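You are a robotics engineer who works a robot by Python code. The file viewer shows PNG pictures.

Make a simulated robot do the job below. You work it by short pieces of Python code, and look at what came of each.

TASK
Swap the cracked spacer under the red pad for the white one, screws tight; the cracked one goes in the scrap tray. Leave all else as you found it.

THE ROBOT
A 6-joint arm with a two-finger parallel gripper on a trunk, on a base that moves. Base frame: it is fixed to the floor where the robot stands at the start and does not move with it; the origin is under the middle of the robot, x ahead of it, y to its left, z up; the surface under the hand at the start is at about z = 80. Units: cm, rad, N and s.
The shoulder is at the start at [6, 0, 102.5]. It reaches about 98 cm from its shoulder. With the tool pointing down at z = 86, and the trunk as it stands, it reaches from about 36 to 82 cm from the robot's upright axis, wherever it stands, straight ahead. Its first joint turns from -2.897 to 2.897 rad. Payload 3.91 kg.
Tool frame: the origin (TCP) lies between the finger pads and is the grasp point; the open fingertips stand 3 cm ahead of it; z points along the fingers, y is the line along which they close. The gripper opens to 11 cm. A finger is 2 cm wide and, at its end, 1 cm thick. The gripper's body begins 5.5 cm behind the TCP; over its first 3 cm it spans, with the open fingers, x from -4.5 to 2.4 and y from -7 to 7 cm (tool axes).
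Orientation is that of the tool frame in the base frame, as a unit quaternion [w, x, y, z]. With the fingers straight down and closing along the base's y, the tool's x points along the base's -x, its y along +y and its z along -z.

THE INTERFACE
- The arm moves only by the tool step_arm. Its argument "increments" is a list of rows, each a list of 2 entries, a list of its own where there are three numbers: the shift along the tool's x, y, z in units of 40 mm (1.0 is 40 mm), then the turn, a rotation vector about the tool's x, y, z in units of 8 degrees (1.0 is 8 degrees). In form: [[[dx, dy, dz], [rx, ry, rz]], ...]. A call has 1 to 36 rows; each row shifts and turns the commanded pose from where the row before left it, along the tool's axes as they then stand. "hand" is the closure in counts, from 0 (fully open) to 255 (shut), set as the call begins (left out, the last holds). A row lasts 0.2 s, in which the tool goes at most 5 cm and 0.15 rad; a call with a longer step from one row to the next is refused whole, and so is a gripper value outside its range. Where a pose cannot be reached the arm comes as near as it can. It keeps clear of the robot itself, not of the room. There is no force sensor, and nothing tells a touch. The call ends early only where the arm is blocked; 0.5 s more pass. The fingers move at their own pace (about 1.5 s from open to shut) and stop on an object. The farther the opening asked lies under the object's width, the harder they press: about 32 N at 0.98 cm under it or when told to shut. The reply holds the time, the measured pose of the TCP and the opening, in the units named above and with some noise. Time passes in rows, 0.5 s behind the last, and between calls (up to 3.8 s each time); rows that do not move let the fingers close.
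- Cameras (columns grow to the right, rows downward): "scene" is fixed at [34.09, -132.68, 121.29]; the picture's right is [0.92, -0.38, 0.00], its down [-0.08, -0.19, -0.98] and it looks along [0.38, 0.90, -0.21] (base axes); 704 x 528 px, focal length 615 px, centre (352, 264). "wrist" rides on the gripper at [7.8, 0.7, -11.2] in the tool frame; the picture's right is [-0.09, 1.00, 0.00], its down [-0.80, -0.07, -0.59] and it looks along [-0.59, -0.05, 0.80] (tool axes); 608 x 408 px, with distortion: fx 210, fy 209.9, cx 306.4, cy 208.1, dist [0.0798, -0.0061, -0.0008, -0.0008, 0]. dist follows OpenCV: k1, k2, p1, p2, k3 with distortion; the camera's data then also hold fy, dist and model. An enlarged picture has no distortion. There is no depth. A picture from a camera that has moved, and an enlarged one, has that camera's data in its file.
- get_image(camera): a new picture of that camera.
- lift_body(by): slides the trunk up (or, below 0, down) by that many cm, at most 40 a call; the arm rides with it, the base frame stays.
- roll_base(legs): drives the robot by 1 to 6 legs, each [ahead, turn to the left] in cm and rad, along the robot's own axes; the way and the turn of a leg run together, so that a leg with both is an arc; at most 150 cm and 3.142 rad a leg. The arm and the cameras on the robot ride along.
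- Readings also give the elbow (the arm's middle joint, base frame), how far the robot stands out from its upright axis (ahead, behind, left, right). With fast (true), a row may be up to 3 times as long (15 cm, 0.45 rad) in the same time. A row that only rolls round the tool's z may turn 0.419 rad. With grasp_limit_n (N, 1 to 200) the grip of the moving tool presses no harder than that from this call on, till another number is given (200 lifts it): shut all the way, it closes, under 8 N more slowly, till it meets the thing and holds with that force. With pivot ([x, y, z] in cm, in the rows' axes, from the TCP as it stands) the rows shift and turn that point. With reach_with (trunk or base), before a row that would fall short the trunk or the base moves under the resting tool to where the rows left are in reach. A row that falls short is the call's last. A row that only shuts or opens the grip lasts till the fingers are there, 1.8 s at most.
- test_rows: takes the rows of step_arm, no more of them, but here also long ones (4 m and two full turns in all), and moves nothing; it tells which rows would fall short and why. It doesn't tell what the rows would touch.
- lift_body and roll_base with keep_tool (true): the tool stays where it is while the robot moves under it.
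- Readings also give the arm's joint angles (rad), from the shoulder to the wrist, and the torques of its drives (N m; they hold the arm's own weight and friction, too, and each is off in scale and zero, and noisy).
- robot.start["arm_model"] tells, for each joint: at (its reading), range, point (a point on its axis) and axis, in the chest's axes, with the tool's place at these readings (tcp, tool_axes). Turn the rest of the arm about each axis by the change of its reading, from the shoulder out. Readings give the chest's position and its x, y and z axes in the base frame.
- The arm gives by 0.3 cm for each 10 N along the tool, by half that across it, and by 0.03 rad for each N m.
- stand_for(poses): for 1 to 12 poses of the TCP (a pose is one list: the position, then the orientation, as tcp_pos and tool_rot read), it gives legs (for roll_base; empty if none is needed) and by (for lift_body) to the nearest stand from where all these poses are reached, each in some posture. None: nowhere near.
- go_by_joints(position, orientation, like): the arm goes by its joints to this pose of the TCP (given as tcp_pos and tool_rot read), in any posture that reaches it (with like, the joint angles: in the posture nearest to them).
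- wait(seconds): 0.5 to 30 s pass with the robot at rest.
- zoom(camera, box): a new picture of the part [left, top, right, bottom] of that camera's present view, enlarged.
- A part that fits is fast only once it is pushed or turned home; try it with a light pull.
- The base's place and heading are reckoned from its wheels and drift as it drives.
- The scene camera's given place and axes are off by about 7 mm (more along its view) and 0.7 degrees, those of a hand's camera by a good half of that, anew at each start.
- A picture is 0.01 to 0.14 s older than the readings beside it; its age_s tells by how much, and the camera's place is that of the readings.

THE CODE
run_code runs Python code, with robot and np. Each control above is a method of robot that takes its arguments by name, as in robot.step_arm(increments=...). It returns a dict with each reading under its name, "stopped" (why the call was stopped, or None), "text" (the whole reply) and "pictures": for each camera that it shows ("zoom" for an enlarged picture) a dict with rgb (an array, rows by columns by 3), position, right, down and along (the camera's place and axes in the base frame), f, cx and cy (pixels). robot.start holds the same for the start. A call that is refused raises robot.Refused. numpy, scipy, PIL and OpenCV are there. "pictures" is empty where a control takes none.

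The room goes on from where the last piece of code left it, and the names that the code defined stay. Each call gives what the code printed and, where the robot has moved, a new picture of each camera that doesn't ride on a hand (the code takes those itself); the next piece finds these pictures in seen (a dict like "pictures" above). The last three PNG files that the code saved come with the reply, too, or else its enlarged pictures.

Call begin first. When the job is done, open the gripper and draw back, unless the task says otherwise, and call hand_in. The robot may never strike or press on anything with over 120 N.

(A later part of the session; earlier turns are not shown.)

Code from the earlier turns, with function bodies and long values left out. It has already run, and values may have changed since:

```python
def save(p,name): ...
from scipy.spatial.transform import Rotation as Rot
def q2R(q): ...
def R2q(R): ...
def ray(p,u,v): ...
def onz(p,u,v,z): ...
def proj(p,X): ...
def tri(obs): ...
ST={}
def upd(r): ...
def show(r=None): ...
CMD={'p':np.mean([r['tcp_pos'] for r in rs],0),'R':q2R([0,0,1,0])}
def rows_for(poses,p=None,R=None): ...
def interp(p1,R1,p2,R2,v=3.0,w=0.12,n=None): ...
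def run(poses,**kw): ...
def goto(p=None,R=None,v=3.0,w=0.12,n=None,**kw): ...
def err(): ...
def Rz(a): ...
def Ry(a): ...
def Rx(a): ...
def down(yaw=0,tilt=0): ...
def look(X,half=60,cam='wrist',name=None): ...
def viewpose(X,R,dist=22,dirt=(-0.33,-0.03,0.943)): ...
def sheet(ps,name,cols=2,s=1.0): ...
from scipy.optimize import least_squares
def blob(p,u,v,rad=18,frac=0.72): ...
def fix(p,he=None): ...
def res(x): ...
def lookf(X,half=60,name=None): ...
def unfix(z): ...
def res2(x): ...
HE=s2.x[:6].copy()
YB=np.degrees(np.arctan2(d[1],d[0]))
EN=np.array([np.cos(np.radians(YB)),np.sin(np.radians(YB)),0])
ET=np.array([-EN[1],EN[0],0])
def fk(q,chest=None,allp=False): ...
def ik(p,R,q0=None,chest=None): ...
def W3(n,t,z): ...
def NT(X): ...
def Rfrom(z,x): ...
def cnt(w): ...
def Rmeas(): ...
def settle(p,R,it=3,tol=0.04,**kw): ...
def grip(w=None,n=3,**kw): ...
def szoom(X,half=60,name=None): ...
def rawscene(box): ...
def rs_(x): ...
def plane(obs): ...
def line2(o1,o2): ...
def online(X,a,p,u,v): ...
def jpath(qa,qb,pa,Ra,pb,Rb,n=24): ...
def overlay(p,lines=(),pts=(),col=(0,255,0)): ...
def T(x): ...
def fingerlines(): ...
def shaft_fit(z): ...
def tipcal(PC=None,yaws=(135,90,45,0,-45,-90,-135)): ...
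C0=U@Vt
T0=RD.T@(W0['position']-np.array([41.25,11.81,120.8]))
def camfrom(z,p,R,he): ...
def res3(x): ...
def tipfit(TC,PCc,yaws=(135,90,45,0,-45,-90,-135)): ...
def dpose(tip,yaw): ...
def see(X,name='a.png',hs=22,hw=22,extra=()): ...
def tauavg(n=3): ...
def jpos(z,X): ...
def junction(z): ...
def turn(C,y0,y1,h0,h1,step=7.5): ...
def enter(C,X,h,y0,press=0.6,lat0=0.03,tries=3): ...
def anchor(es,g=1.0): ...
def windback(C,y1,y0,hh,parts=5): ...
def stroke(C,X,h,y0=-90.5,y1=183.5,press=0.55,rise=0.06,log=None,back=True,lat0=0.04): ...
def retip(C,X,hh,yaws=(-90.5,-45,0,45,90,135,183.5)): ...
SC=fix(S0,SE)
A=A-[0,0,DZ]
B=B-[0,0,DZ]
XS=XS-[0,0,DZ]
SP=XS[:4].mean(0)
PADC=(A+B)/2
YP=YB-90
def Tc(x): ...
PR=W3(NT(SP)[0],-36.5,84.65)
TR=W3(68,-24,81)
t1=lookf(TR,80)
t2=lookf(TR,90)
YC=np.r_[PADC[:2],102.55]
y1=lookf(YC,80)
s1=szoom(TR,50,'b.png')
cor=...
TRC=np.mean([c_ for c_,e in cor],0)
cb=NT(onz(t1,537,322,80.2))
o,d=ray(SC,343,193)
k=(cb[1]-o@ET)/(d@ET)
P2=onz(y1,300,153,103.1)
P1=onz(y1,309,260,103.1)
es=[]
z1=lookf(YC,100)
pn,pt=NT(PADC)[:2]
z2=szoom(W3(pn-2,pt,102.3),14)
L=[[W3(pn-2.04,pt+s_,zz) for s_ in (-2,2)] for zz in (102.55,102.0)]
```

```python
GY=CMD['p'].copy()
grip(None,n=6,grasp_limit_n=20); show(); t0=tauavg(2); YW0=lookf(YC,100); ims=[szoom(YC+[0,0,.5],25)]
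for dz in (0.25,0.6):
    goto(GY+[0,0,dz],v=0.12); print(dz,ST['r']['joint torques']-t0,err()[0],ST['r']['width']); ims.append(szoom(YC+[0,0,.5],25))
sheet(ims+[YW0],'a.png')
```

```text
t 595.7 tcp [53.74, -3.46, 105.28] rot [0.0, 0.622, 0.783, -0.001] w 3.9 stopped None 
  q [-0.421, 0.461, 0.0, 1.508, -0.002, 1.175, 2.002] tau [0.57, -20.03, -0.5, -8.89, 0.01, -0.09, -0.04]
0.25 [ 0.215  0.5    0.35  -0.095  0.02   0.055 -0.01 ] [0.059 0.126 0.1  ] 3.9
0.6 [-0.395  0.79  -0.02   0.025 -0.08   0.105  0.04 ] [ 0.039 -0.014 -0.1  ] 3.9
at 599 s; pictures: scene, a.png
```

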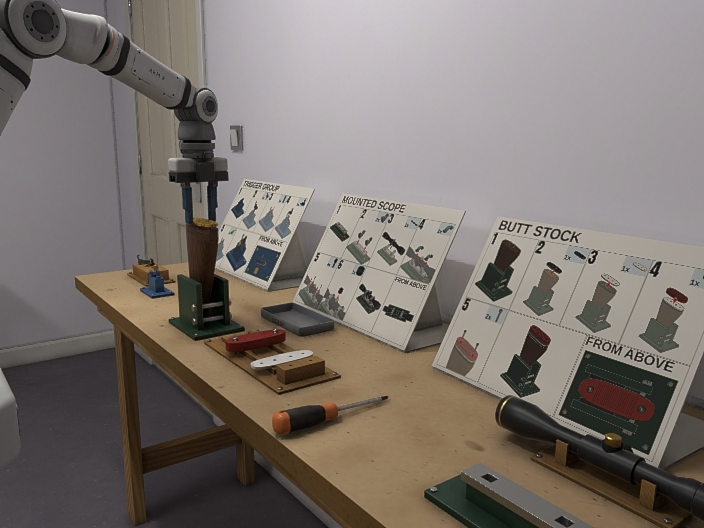

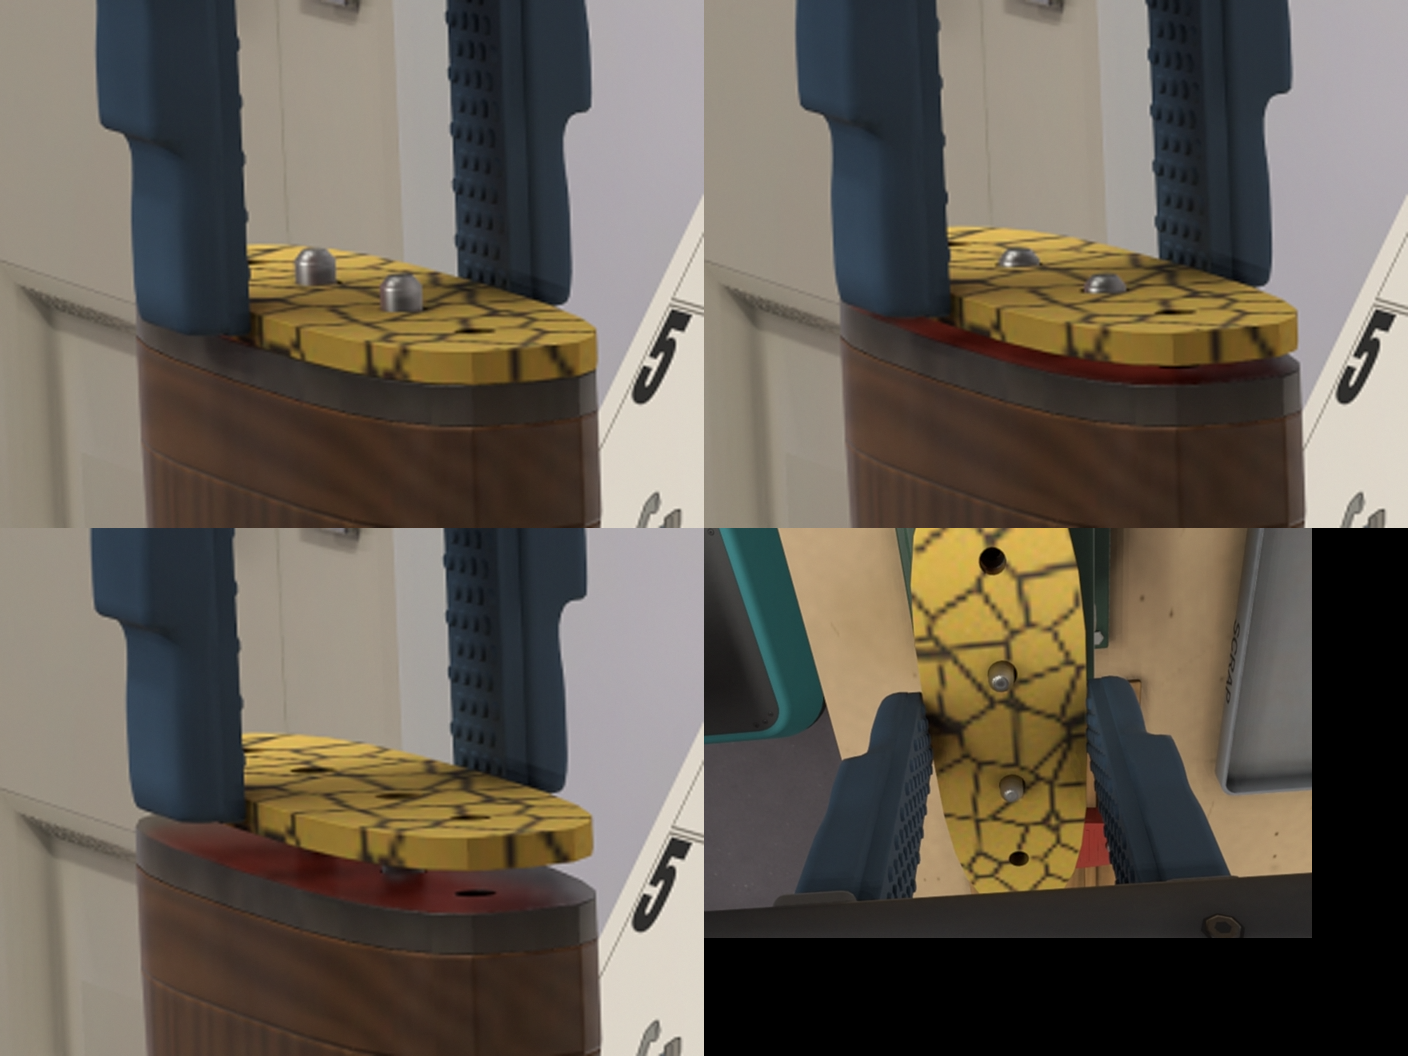

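```python
goto(GY+[0,0,1.5],v=0.2); goto(GY+[0,0,6],v=1)
PT=W3(68.5,-25.8,83.45)
print(robot.test_rows(increments=rows_for([(PT+[0,0,27],down(YP)),(PT,down(YP))]))['text'])
goto(W3(64,-26,111),down(YP),v=2)
es=[]
for dz in (20,12,7,4):
    r=goto(PT+[0,0,dz],down(YP),v=2); es.append(np.r_[err()])
print(anchor(es)); goto(PT+[0,0,2.3],down(YP),v=0.6); show(); print(ST['r']['elbow'])
z2=szoom(PT-[0,0,1],55); z1=lookf(PT-[0,0,2],140); sheet([z1,z2],'a.png')
```

```text
every row is in reach
[ 0.049  0.028  0.127 -0.     0.002 -0.008]
t 609.5 tcp [72.75, -9.02, 85.61] rot [-0.001, 0.619, 0.786, 0.004] w 3.9 stopped None 
  q [-0.188, 1.007, 0.0, 1.065, 0.005, 1.063, 1.759] tau [0.48, -29.05, -0.38, -8.24, -0.01, 0.03, 0.0]
[41.11, -23.51, 120.6]
at 609 s; pictures: scene, a.png
```

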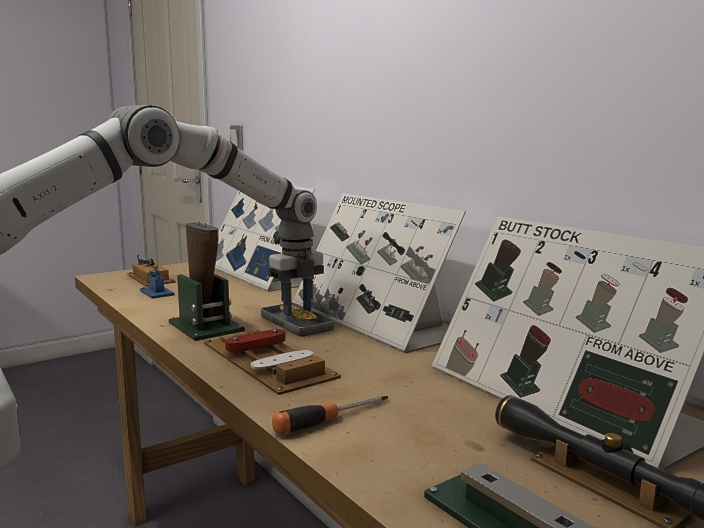

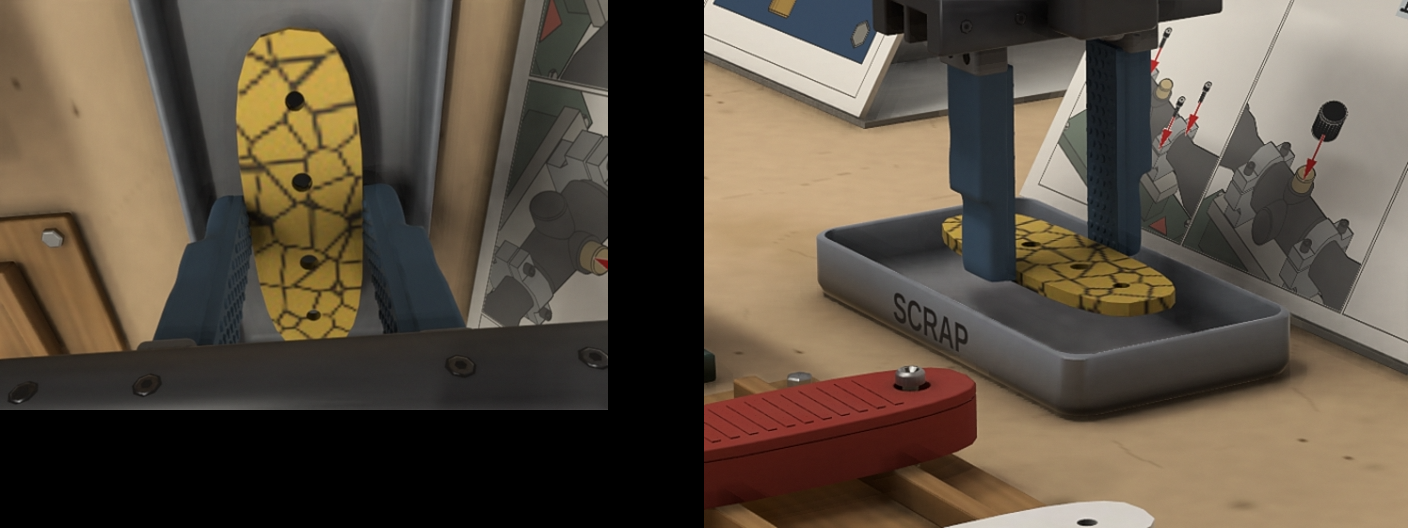

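```python
goto(PT+[0,0,0.9],v=0.4); t0=tauavg(2)
for dz in (0.5,0.3,0.15,0.0,-0.15,-0.3):
    goto(PT+[0,0,dz],v=0.15); t_=tauavg(2)-t0; print(dz,t_,err()[0])
    if t_[1]>1.6: break
goto(CMD['p']+[0,0,0.07],n=1); grip(4.5,n=5); goto(CMD['p']+[0,0,4],v=0.6); goto(CMD['p']+[0,0,8],v=2)
z1=lookf(PT-[0,0,3],100); z2=szoom(PT-[0,0,1],55); sheet([z1,z2],'a.png')
goto(W3(62,-30,108),down(YP)); goto(W3(54,-46.7,104),down(YB),hand=cnt(5.4))
es=[]
for dz in (14,10,7,5):
    goto(SP+[0,0,dz],down(YB),v=1.5); es.append(np.r_[err()])
print(anchor(es)); goto(SP+[0,0,3.6],down(YB),v=0.5); print(err())
z1=lookf(SP,110); z2=szoom(SP+[0,0,0.5],45); save({'rgb':overlay(z1,fingerlines(),XS)},'b.png'); save({'rgb':overlay(z2,fingerlines(),XS)},'c.png')
```

```text
0.5 [-0.245 -0.085  0.19  -0.155  0.035 -0.03   0.03 ] [ 0.134  0.073 -0.21 ]
0.3 [-0.075  0.175  0.235 -0.15   0.035 -0.02   0.04 ] [ 0.014 -0.097 -0.25 ]
0.15 [-0.14   1.685  0.225  0.935  0.04  -0.055  0.04 ] [ 0.024 -0.087 -0.16 ]
[ 0.281 -0.042 -0.291  0.003 -0.006  0.008]
(array([-0.011,  0.038, -0.138]), array([-0.003,  0.006,  0.   ]))
at 631 s; pictures: scene, a.png, b.png, c.png
```

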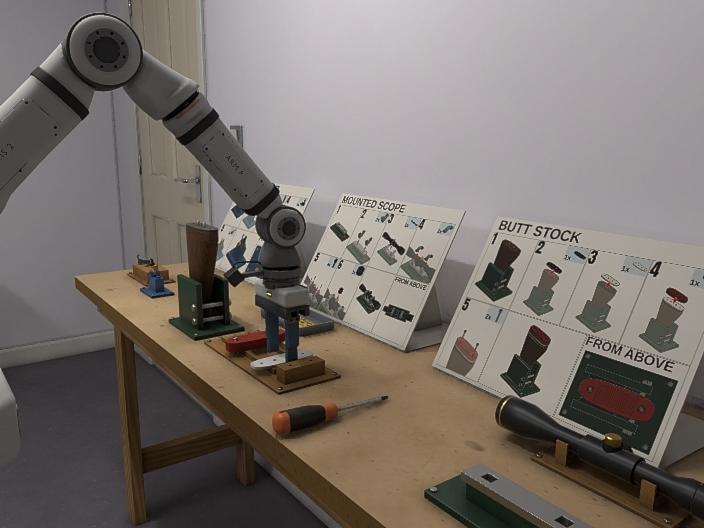

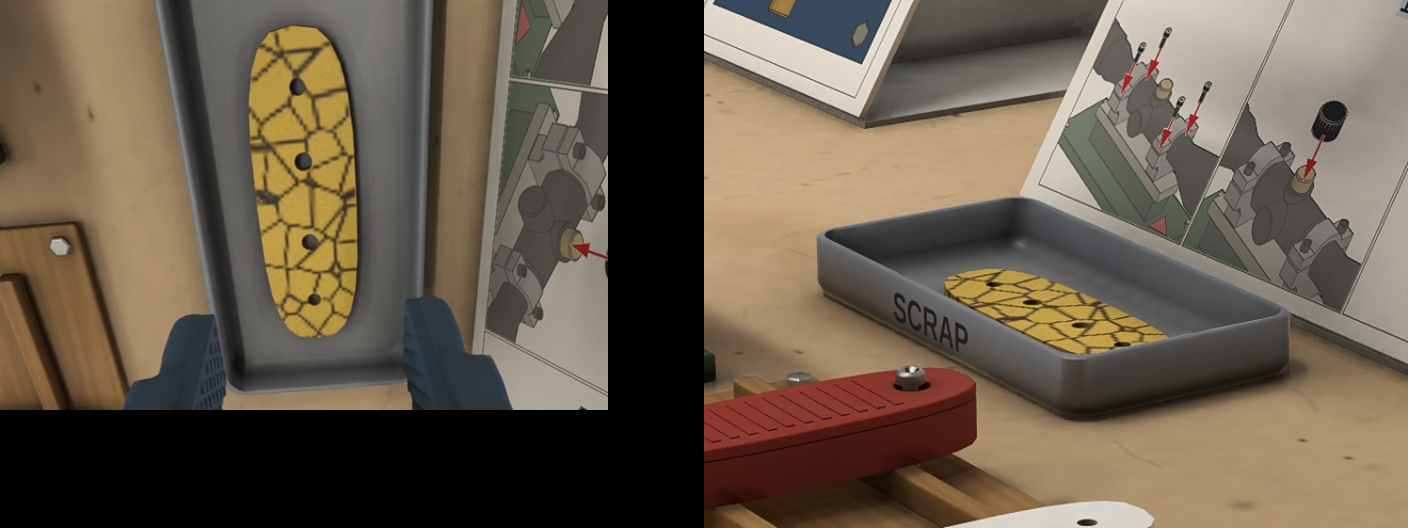

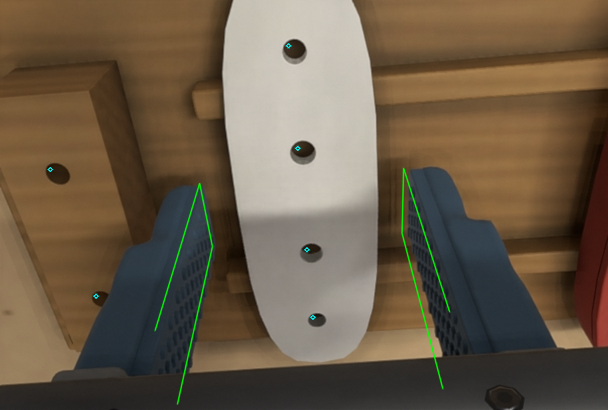

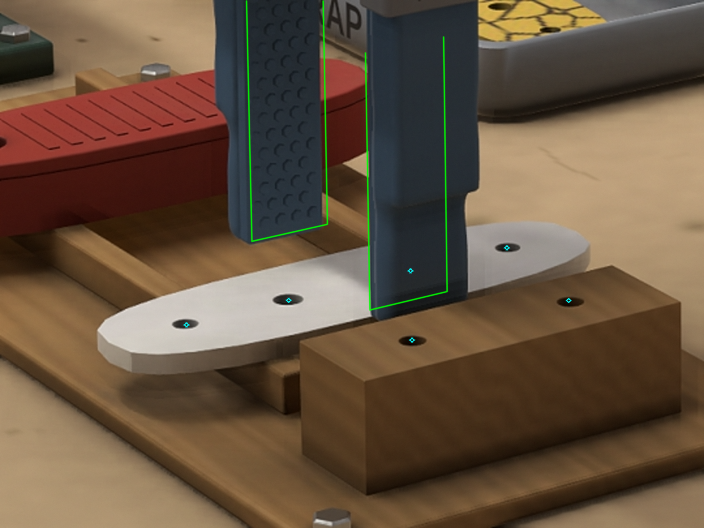

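```python
GW=SP+0.1*ET+0.08*EN; GW[2]=84.5
goto(GW+[0,0,0.4],v=0.3); goto(GW,v=0.15); print(err())
grip(4.4,n=4); grip(None,n=6,grasp_limit_n=25); show(); print(err())
goto(GW+[0,0,1],v=0.25); goto(GW+[0,0,5],v=1); show()
z1=lookf(T([0,0,3]),110); z2=szoom(T([0,0,2.5]),40); sheet([z1,z2],'a.png')
```

```text
(array([-0.066,  0.132,  0.12 ]), array([-0.003,  0.006,  0.   ]))
t 636.2 tcp [62.18, -32.96, 84.56] rot [-0.003, -0.118, 0.993, -0.001] w 3.88 stopped None 
  q [0.14, 0.663, 0.0, 1.805, -0.003, 0.679, -0.133] tau [0.35, -21.18, -0.58, -5.95, 0.06, -0.01, -0.04]
(array([-0.016, -0.008,  0.06 ]), array([-0.003,  0.006,  0.   ]))
t 638.5 tcp [62.19, -32.98, 89.63] rot [-0.003, -0.118, 0.993, -0.001] w 3.88 stopped None 
  q [0.14, 0.578, 0.0, 1.789, -0.003, 0.78, -0.134] tau [0.33, -20.32, -0.66, -7.1, 0.03, 0.1, -0.02]
at 639 s; pictures: scene, a.png
```

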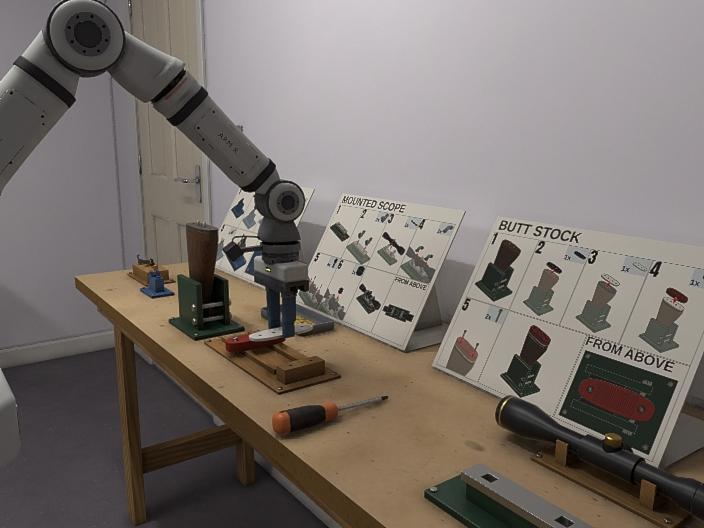

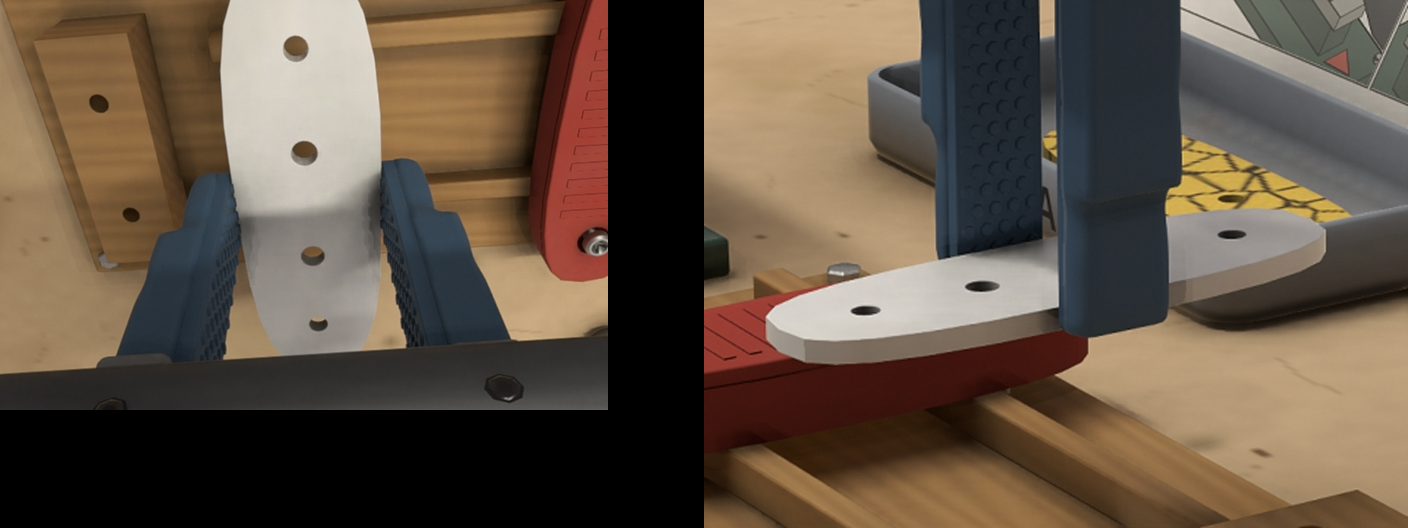

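```python
def toolcam(z):
    q=dict(z); q['position']=T0+C0@HE[:3]; C=C0@Rot.from_rotvec(HE[3:6]).as_matrix(); q['right'],q['down'],q['along']=C.T; return q
def inhand(z,uvs,xs,z0):
    c=toolcam(z)
    def f(x):
        d=np.array([np.cos(x[3]),np.sin(x[3]),x[4]]); d/=np.linalg.norm(d)
        return np.r_[(proj(c,np.array([x[:3]+s_*d for s_ in xs]))-uvs).ravel(),x[4]/0.05]
    s=least_squares(f,[0,0,z0,0,0]); return s.x,s.fun
uv=np.array([blob(z1,*g,rad=18)[:2] for g in [(295.5,48),(304,153),(313,256),(318,324)]]); print(uv)
xw,f_=inhand(z1,uv,[4.2,1.6,-1.6,-4.2],2.6); print('white in hand',xw,f_)
uvy=np.array([(288,33),(314,330)]); print('yellow in hand (screw holes)',inhand(YW0,uvy,[4.2,-4.2],2.6))
goto(W3(52,-40,112),down(YB),v=2); goto(W3(51.25,-25,112),down(YP),v=2,w=0.1)
es=[]
for p in (W3(51.25,-20,111),W3(51.25,-16,110),W3(54.5,-16,109),W3(54.5,-16,107.5)):
    goto(p,down(YP),v=1.5); es.append(np.r_[err()])
print(anchor(es)); goto(W3(54.5,-16,107.2),down(YP),v=0.5)
w1=lookf(YC+[0,0,1]+1.5*EN,100,'a.png'); s1=szoom(YC+[0,0,1]+1.5*EN,32,'b.png')
```

```text
[[295.465  48.404]
 [303.922 152.879]
 [312.385 255.608]
 [318.048 325.011]]
white in hand [-0.191  0.025  3.006  0.002  0.022] [-0.032 -0.025  0.044 -0.098  0.017  0.402 -0.03  -0.284  0.432]
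yellow in hand (screw holes) (array([-0.329,  0.01 ,  3.133, -0.002, -0.   ]), array([ 0.,  0.,  0.,  0., -0.]))
[ 0.125 -0.009  0.122 -0.004  0.001  0.002]
at 650 s; pictures: scene, a.png, b.png
```

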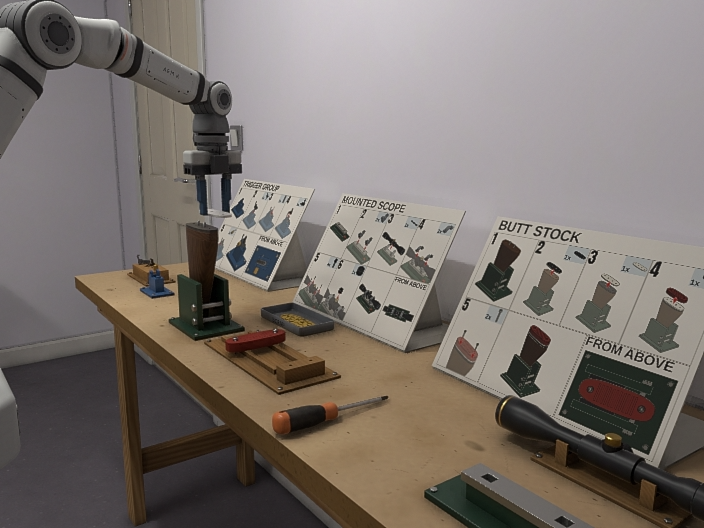

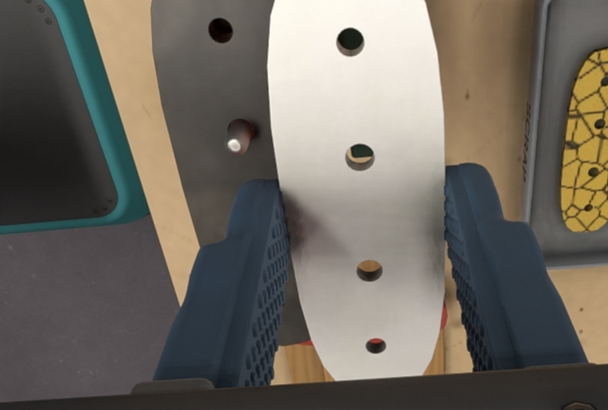

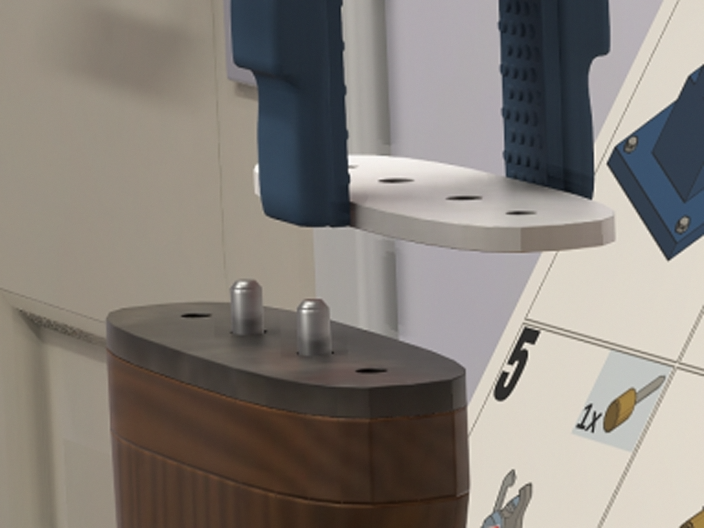

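```python
hw=[blob(w1,*g,rad=20)[:2] for g in [(350,42),(360,157),(369,270),(375,346)]]
hs=[(350,167),(395.5,180.5),(464,198),(521,212.5)]
WH=[tri([(w1,*a_),(s1,*b_)]) for a_,b_ in zip(hw,hs)]
for X,e in WH: print('white',NT(X),e)
pb=tri([(w1,220.5,30),(s1,196,315.5)]); pp=tri([(w1,234,145),(s1,246.5,280)]); print('plate hole B',NT(pb[0]),pb[1],'pin top',NT(pp[0]),pp[1])
print('tcp',NT(ST['p']),NT(CMD['p']))
print('z-plane', [NT(onz(w1,*a_,WH[1][0][2])) for a_ in hw])
```

```text
white [ 54.547 -11.782 104.764] [0.06, 0.06]
white [ 54.468 -14.322 104.77 ] [0.006, 0.006]
white [ 54.459 -17.5   104.76 ] [0.007, 0.007]
white [ 54.447 -20.084 104.757] [0.01, 0.01]
plate hole B [ 51.265 -11.914 102.098] [0.039, 0.039] pin top [ 51.264 -14.474 103.096] [0.006, 0.006]
tcp [ 54.538 -16.008 107.31 ] [ 54.5 -16.  107.2]
z-plane [array([ 54.492, -11.756, 104.77 ]), array([ 54.473, -14.325, 104.77 ]), array([ 54.453, -17.489, 104.77 ]), array([ 54.439, -20.067, 104.77 ])]
at 650 s; pictures: none, as the robot has not moved
```

```python
PW=CMD['p']-3.21*EN-0.15*ET
goto(PW,v=0.8); goto(PW-[0,0,0.85],v=0.25); print(NT(ST['p']),NT(CMD['p']))
w1=lookf(YC+[0,0,1]+1*ET,75,'a.png'); s1=szoom(YC+[0,0,1],22,'b.png')
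```

```text
[ 51.267 -16.136 106.34 ] [ 51.29 -16.15 106.35]
at 652 s; pictures: scene, a.png, b.png
```

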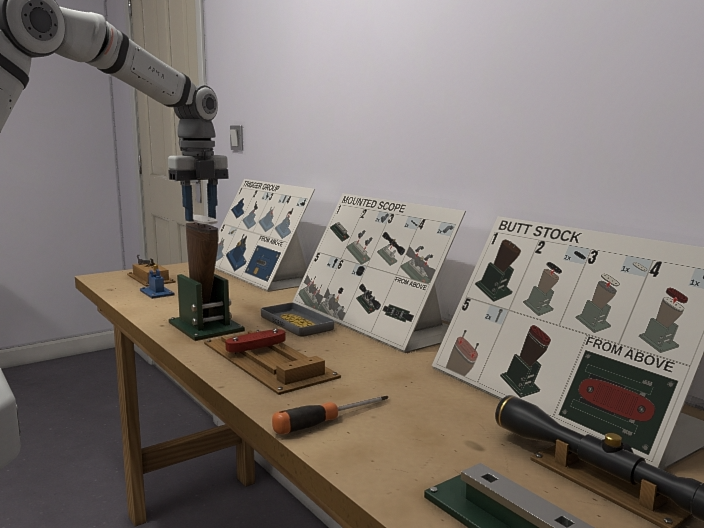

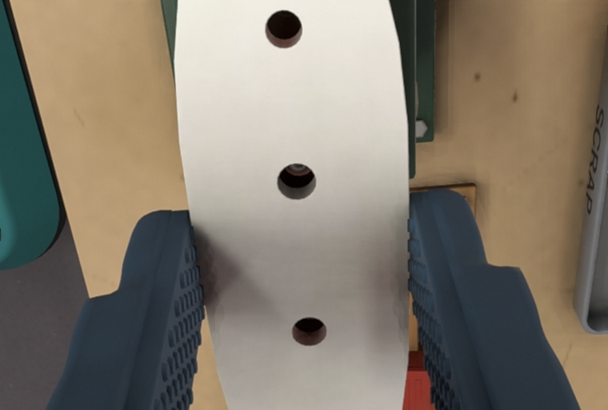

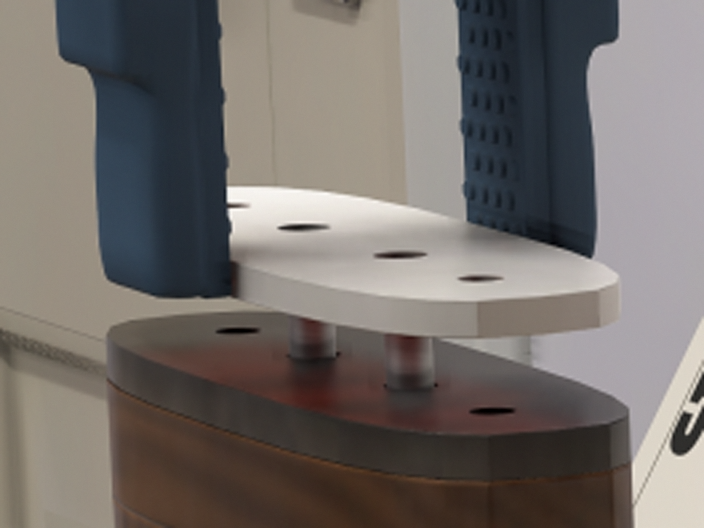

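```python
PW2=CMD['p']+0.05*EN; goto(PW2,n=1); t0=tauavg(2); ims=[]
for dz in (0.3,0.55,0.8,1.05,1.25,1.4):
    goto(PW2-[0,0,dz],v=0.12); t_=tauavg(2)-t0; print(dz,t_,err()[0]); ims.append(szoom(YC+[0,0,.5],22))
    if t_[1]>2.2: break
sheet(ims,'a.png',cols=3,s=0.66)
```

```text
0.3 [-0.23   0.16  -0.175  0.175  0.065  0.    -0.005] [-0.044  0.036  0.07 ]
0.55 [-0.43   0.14   0.15  -0.065 -0.015  0.025  0.055] [0.006 0.046 0.1  ]
0.8 [-0.62   0.005  0.025 -0.04   0.245 -0.045  0.04 ] [-0.134  0.096  0.04 ]
1.05 [-0.005 -0.025  0.1    0.085  0.08  -0.025  0.005] [0.006 0.126 0.2  ]
1.25 [-0.255 -0.03   0.125 -0.     0.03   0.035 -0.01 ] [-0.094  0.066  0.11 ]
1.4 [ 0.03   1.4    0.03   1.305 -0.09   0.025  0.05 ] [-0.084  0.076  0.24 ]
at 664 s; pictures: scene, a.png
```

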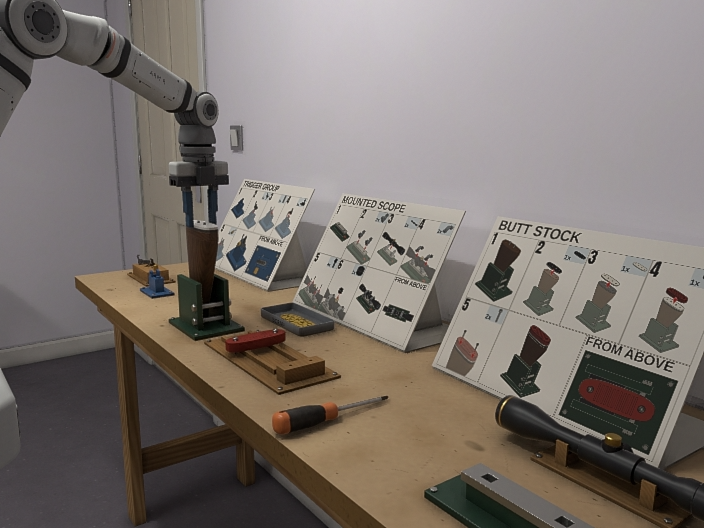

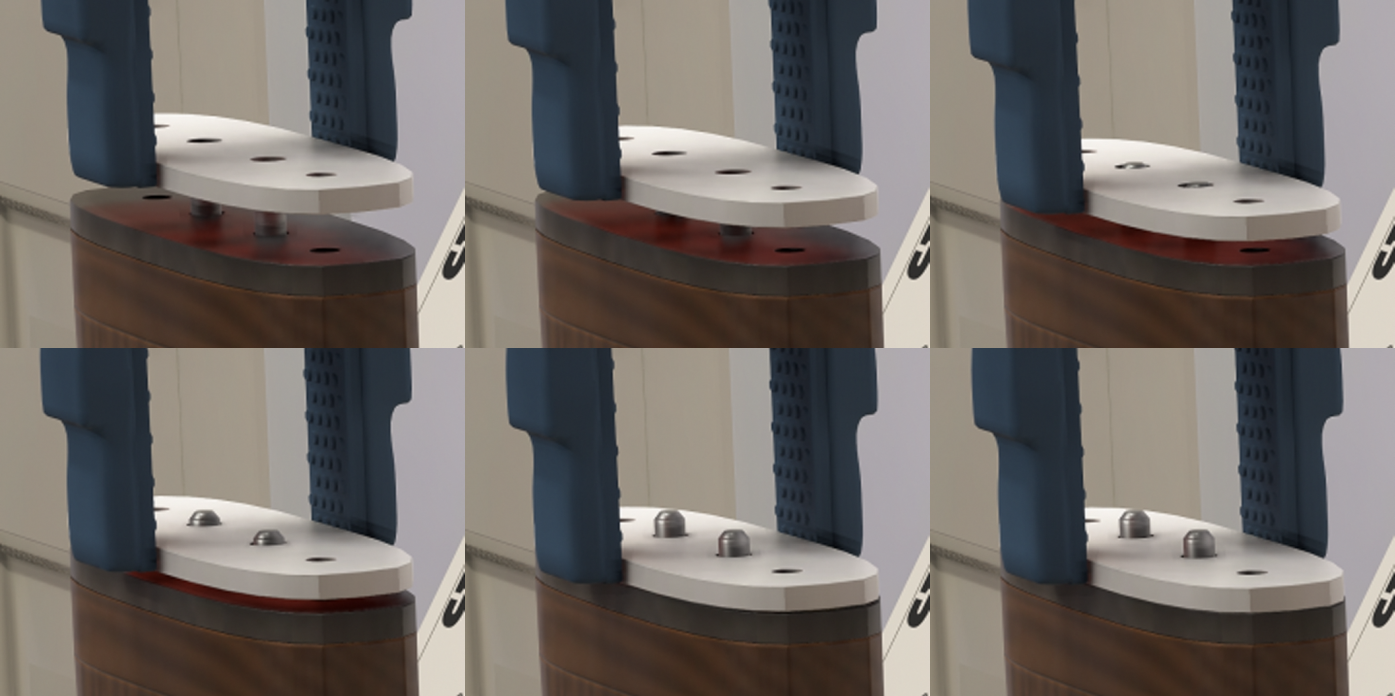

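```python
goto(CMD['p']+[0,0,0.05],n=1); grip(4.5,n=4); grip(5.6,n=3); goto(CMD['p']+[0,0,4],v=0.6); 
WS=szoom(YC+[0,0,.5],22); WT=lookf(YC,85); sheet([WT,WS],'a.png')
goto(CMD['p']+[0,0,3],v=1.5); goto(W3(52,-36.5,112),down(YP),v=2); goto(W3(52,-36.5,105),down(YB),v=2,w=0.1)
es=[]
for dz in (12,8,6,4.5):
    goto(PR+[0,0,dz],down(YB),v=1.5); es.append(np.r_[err()])
print(anchor(es)); goto(PR+[0,0,3.2],down(YB),v=0.5); print(err())
w1=lookf(PR-[0,0,2],110,'b.png'); s1=szoom(PR-[0,0,2],45,'c.png')
```

```text
[-0.104  0.146 -0.11  -0.     0.004 -0.008]
(array([-0.086,  0.018,  0.03 ]), array([ 0.006, -0.001,  0.   ]))
at 681 s; pictures: scene, a.png, b.png, c.png
```

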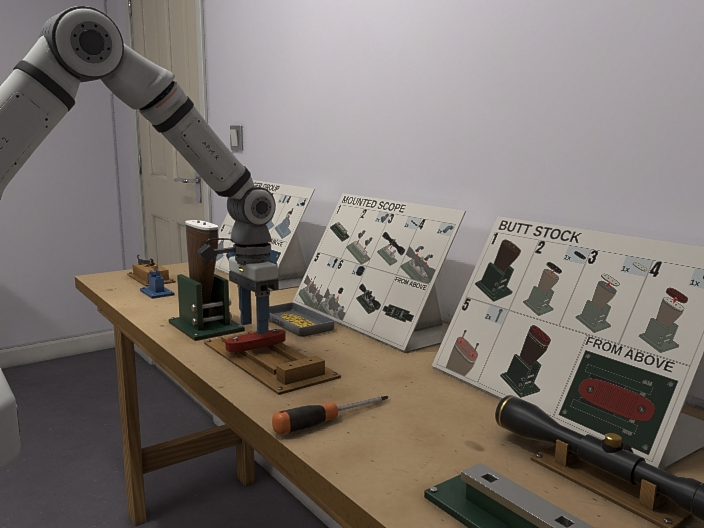

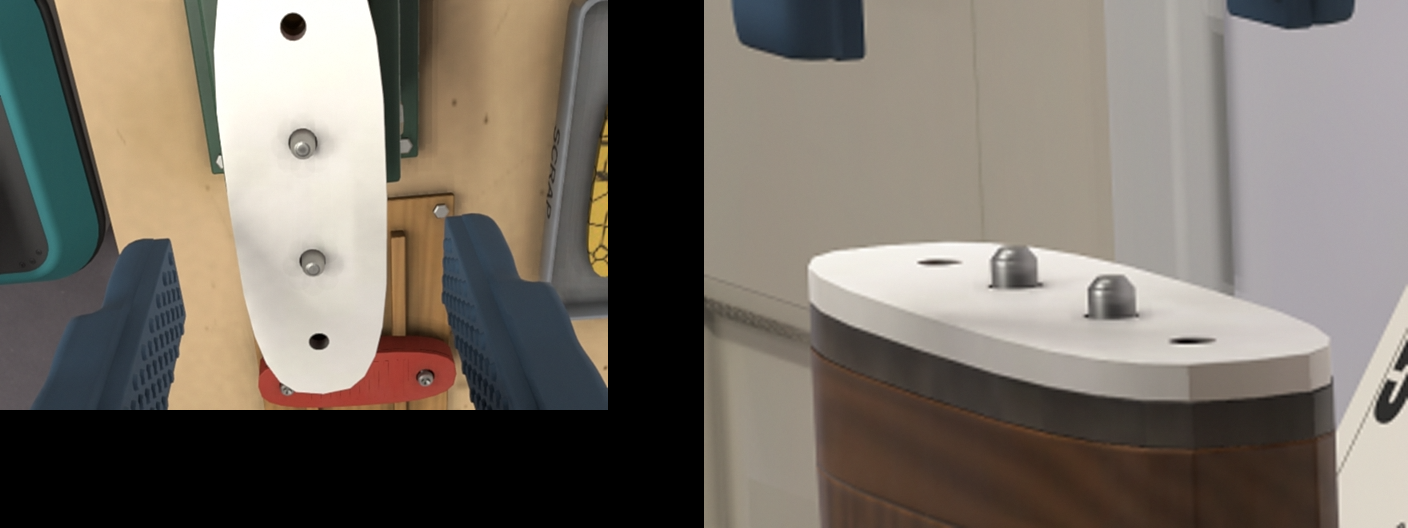

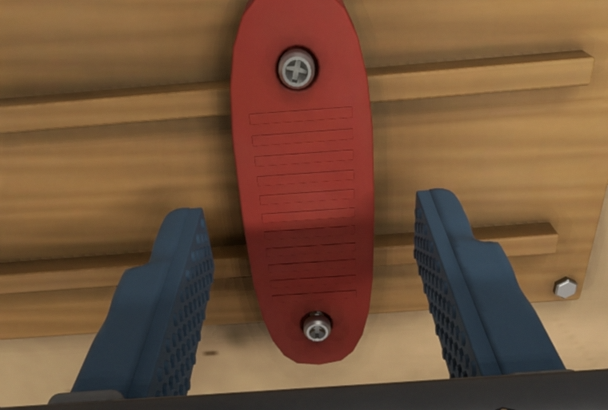

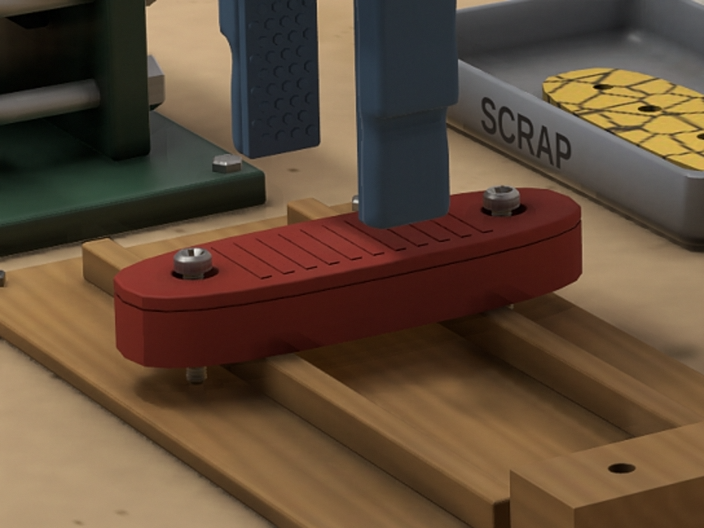

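```python
b_=tri([(w1,297,70),(s1,192.5,251)]); a_=tri([(w1,317,331),(s1,502,190)]); print(NT(b_[0]),b_[1],NT(a_[0]),a_[1],NT(PR))
m=(a_[0]+b_[0])/2; GR=np.r_[m[:2],PR[2]+0.15]
goto(GR,v=0.5); print(err()); grip(4.6,n=3); grip(None,n=6,grasp_limit_n=25); show()
goto(GR+[0,0,1.5],v=0.2); goto(GR+[0,0,6],v=1); w0=lookf(T([0,0,2]),110); s0=szoom(T([0,0,3]),45); sheet([w0,s0],'c.png')
goto(W3(52,-38,112),down(YB),v=1.5); goto(W3(51.25,-28,113),down(YP),v=2,w=0.08)
es=[]
for p in (W3(51.25,-22,112),W3(51.25,-16,112),W3(54.3,-16,110),W3(54.3,-16,109)):
    goto(p,down(YP),v=1.2); es.append(np.r_[err()])
print(anchor(es)); goto(W3(54.3,-16,108.4),down(YP),v=0.4); print(NT(ST['p']))
w1=lookf(YC+[0,0,2.5]+1.5*EN+0.5*ET,115,'a.png'); s1=szoom(YC+[0,0,1.8]+1.5*EN,32,'b.png')
```

```text
[ 48.518 -36.345  83.742] [0.014, 0.014] [ 56.961 -36.419  83.67 ] [0.009, 0.009] [ 52.677 -36.5    84.65 ]
(array([-0.039, -0.16 ,  0.01 ]), array([ 0.006, -0.001,  0.002]))
t 685.5 tcp [59.72, -23.16, 84.83] rot [0.002, -0.12, 0.993, 0.003] w 3.96 stopped None 
  q [-0.049, 0.646, 0.0, 1.829, 0.007, 0.66, 0.045] tau [0.44, -20.76, -0.36, -6.54, -0.04, -0.11, -0.03]
[-0.227 -0.127  0.03   0.002 -0.004  0.005]
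[ 54.388 -16.034 108.48 ]
at 703 s; pictures: scene, c.png, a.png, b.png
```

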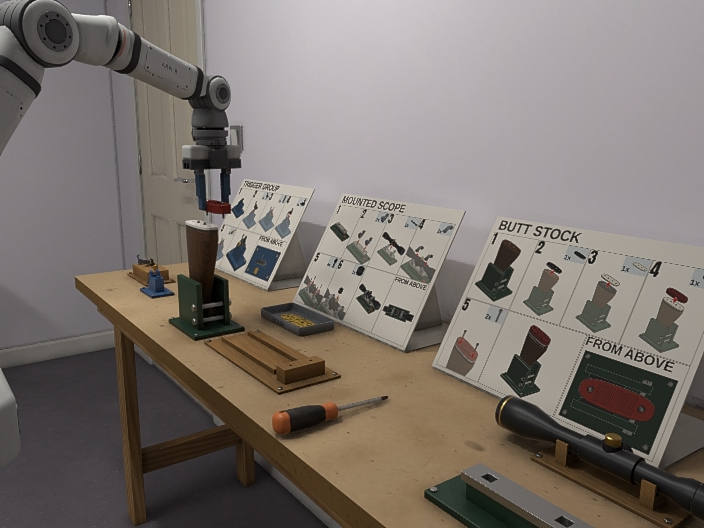

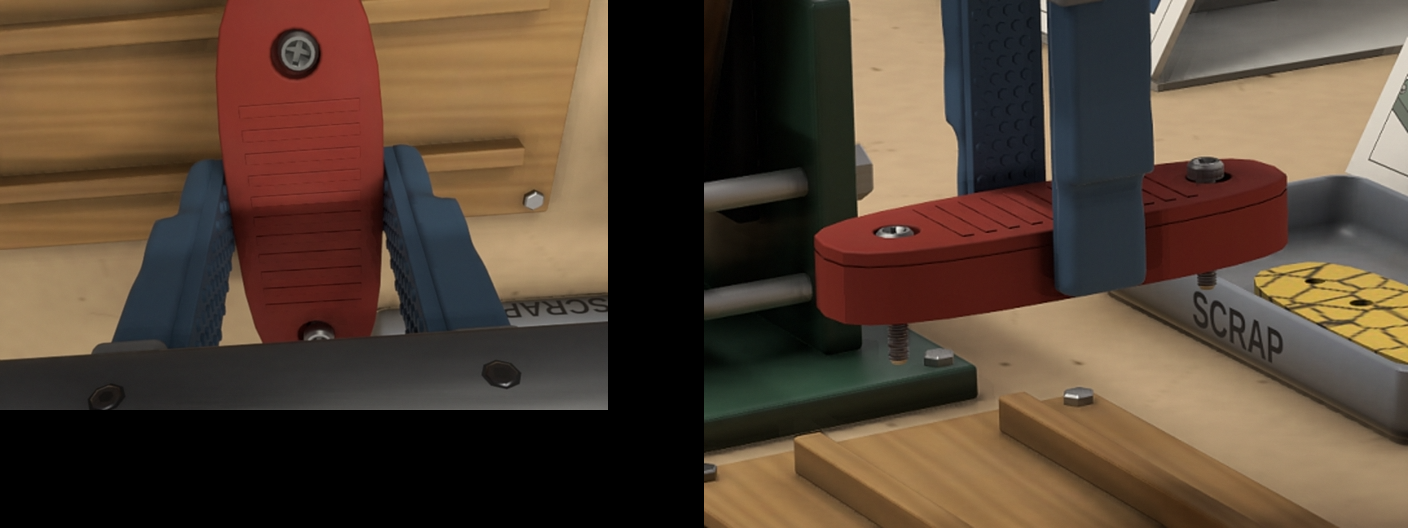

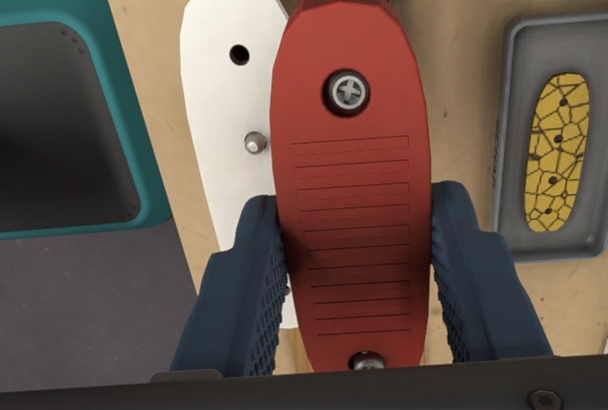

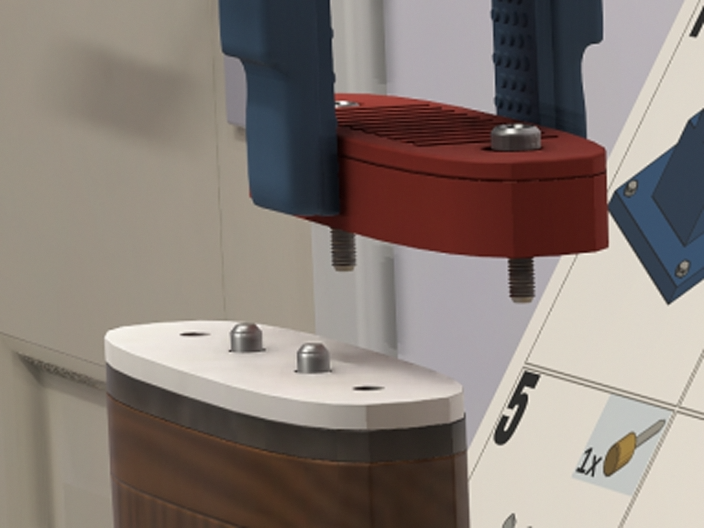

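```python
hb=tri([(w1,239.5,55),(s1,195,334)]); pin=tri([(w1,253,147),(s1,245.5,324)]); print('hole B',NT(hb[0]),hb[1],'pin',NT(pin[0]),pin[1])
sb=tri([(w1,348,91),(s1,341,102)]); print('head B',NT(sb[0]),sb[1]); bore=onz(w1,346.5,92.5,sb[0][2]-0.08); print('bore B',NT(bore))
def ont(z,u,v,t):
    o,d=ray(z,u,v); return o+d*(t-o@ET)/(d@ET)
tB=NT(bore)[1]
print('tip B',NT(ont(s1,344,270,tB)),'tip A',NT(ont(s1,523,301,tB-8.35)),'bore A',NT(ont(s1,516.5,147,tB-8.35)),'hole A',NT(ont(s1,368.5,388,NT(hb[0])[1]-8.35)))
dl=hb[0]-bore; dl[2]=0; print(NT(dl))
PP=CMD['p']+dl
goto(PP,v=0.6); goto(PP-[0,0,0.7],v=0.25); print(NT(ST['p']),NT(CMD['p']))
w1=lookf(YC+[0,0,2.5]+1*ET,110,'a.png'); s1=szoom(YC+[0,0,1.3],22,'b.png')
```

```text
hole B [ 51.26  -11.969 102.608] [0.049, 0.049] pin [ 51.257 -14.517 103.101] [0.034, 0.034]
head B [ 54.426 -11.951 106.947] [0.032, 0.032]
bore B [ 54.359 -11.992 106.867]
tip B [ 54.339 -11.992 103.634] tip A [ 54.343 -20.342 103.955] bore A [ 54.344 -20.342 106.856] hole A [ 51.198 -20.319 102.576]
[-3.099  0.023  0.   ]
[ 51.147 -15.994 107.7  ] [ 51.201 -15.977 107.7  ]
at 705 s; pictures: scene, a.png, b.png
```

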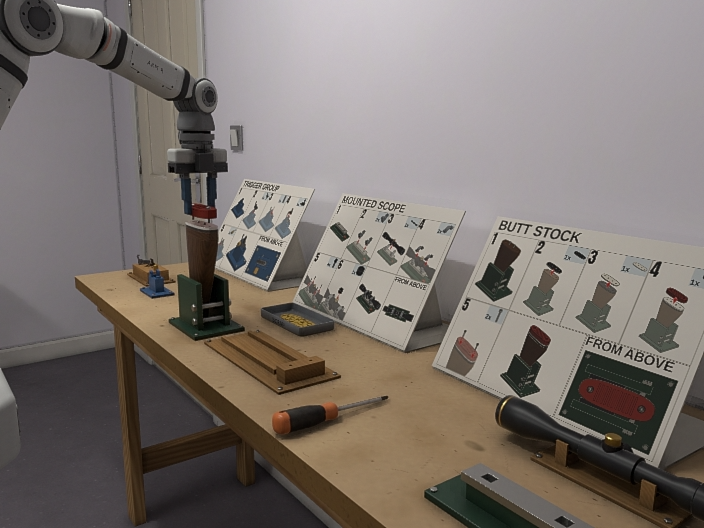

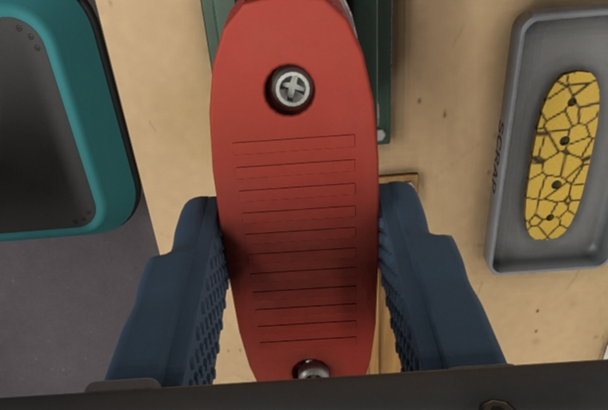

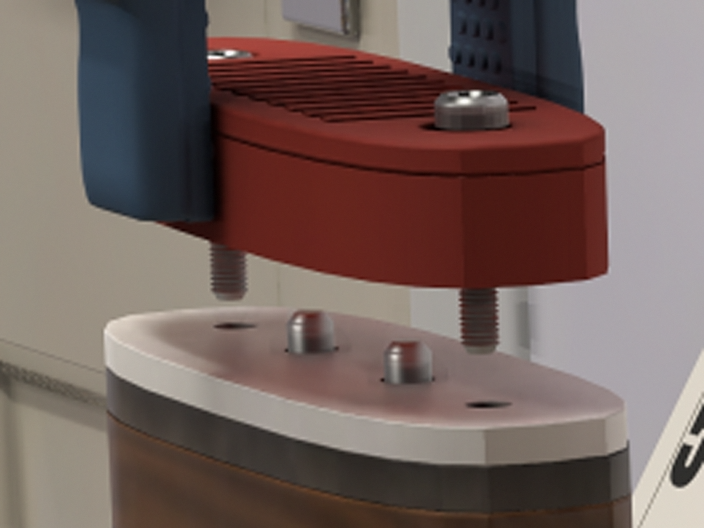

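```python
PP2=CMD['p']+0.07*EN; goto(PP2,n=1); t0=tauavg(2); ims=[]
for dz in (0.25,0.5,0.8,1.05):
    goto(PP2-[0,0,dz],v=0.12); t_=tauavg(2)-t0; print(dz,t_,err()[0]); ims.append(szoom(YC+[0,0,1.3],22))
    if t_[1]>1.8: break
sheet(ims,'a.png',cols=2)
```

```text
0.25 [-0.145 -0.155  0.055  0.045  0.025 -0.01   0.02 ] [-0.037 -0.085 -0.1  ]
0.5 [-0.115  0.04   0.13   0.155  0.05  -0.02  -0.03 ] [-0.067 -0.035  0.14 ]
0.8 [-0.105 -0.175  0.005  0.03   0.015  0.005 -0.01 ] [ 0.033 -0.045  0.12 ]
1.05 [ 0.165 -0.185  0.19   0.34  -0.01  -0.015 -0.02 ] [-0.097 -0.015  0.01 ]
at 714 s; pictures: scene, a.png
```

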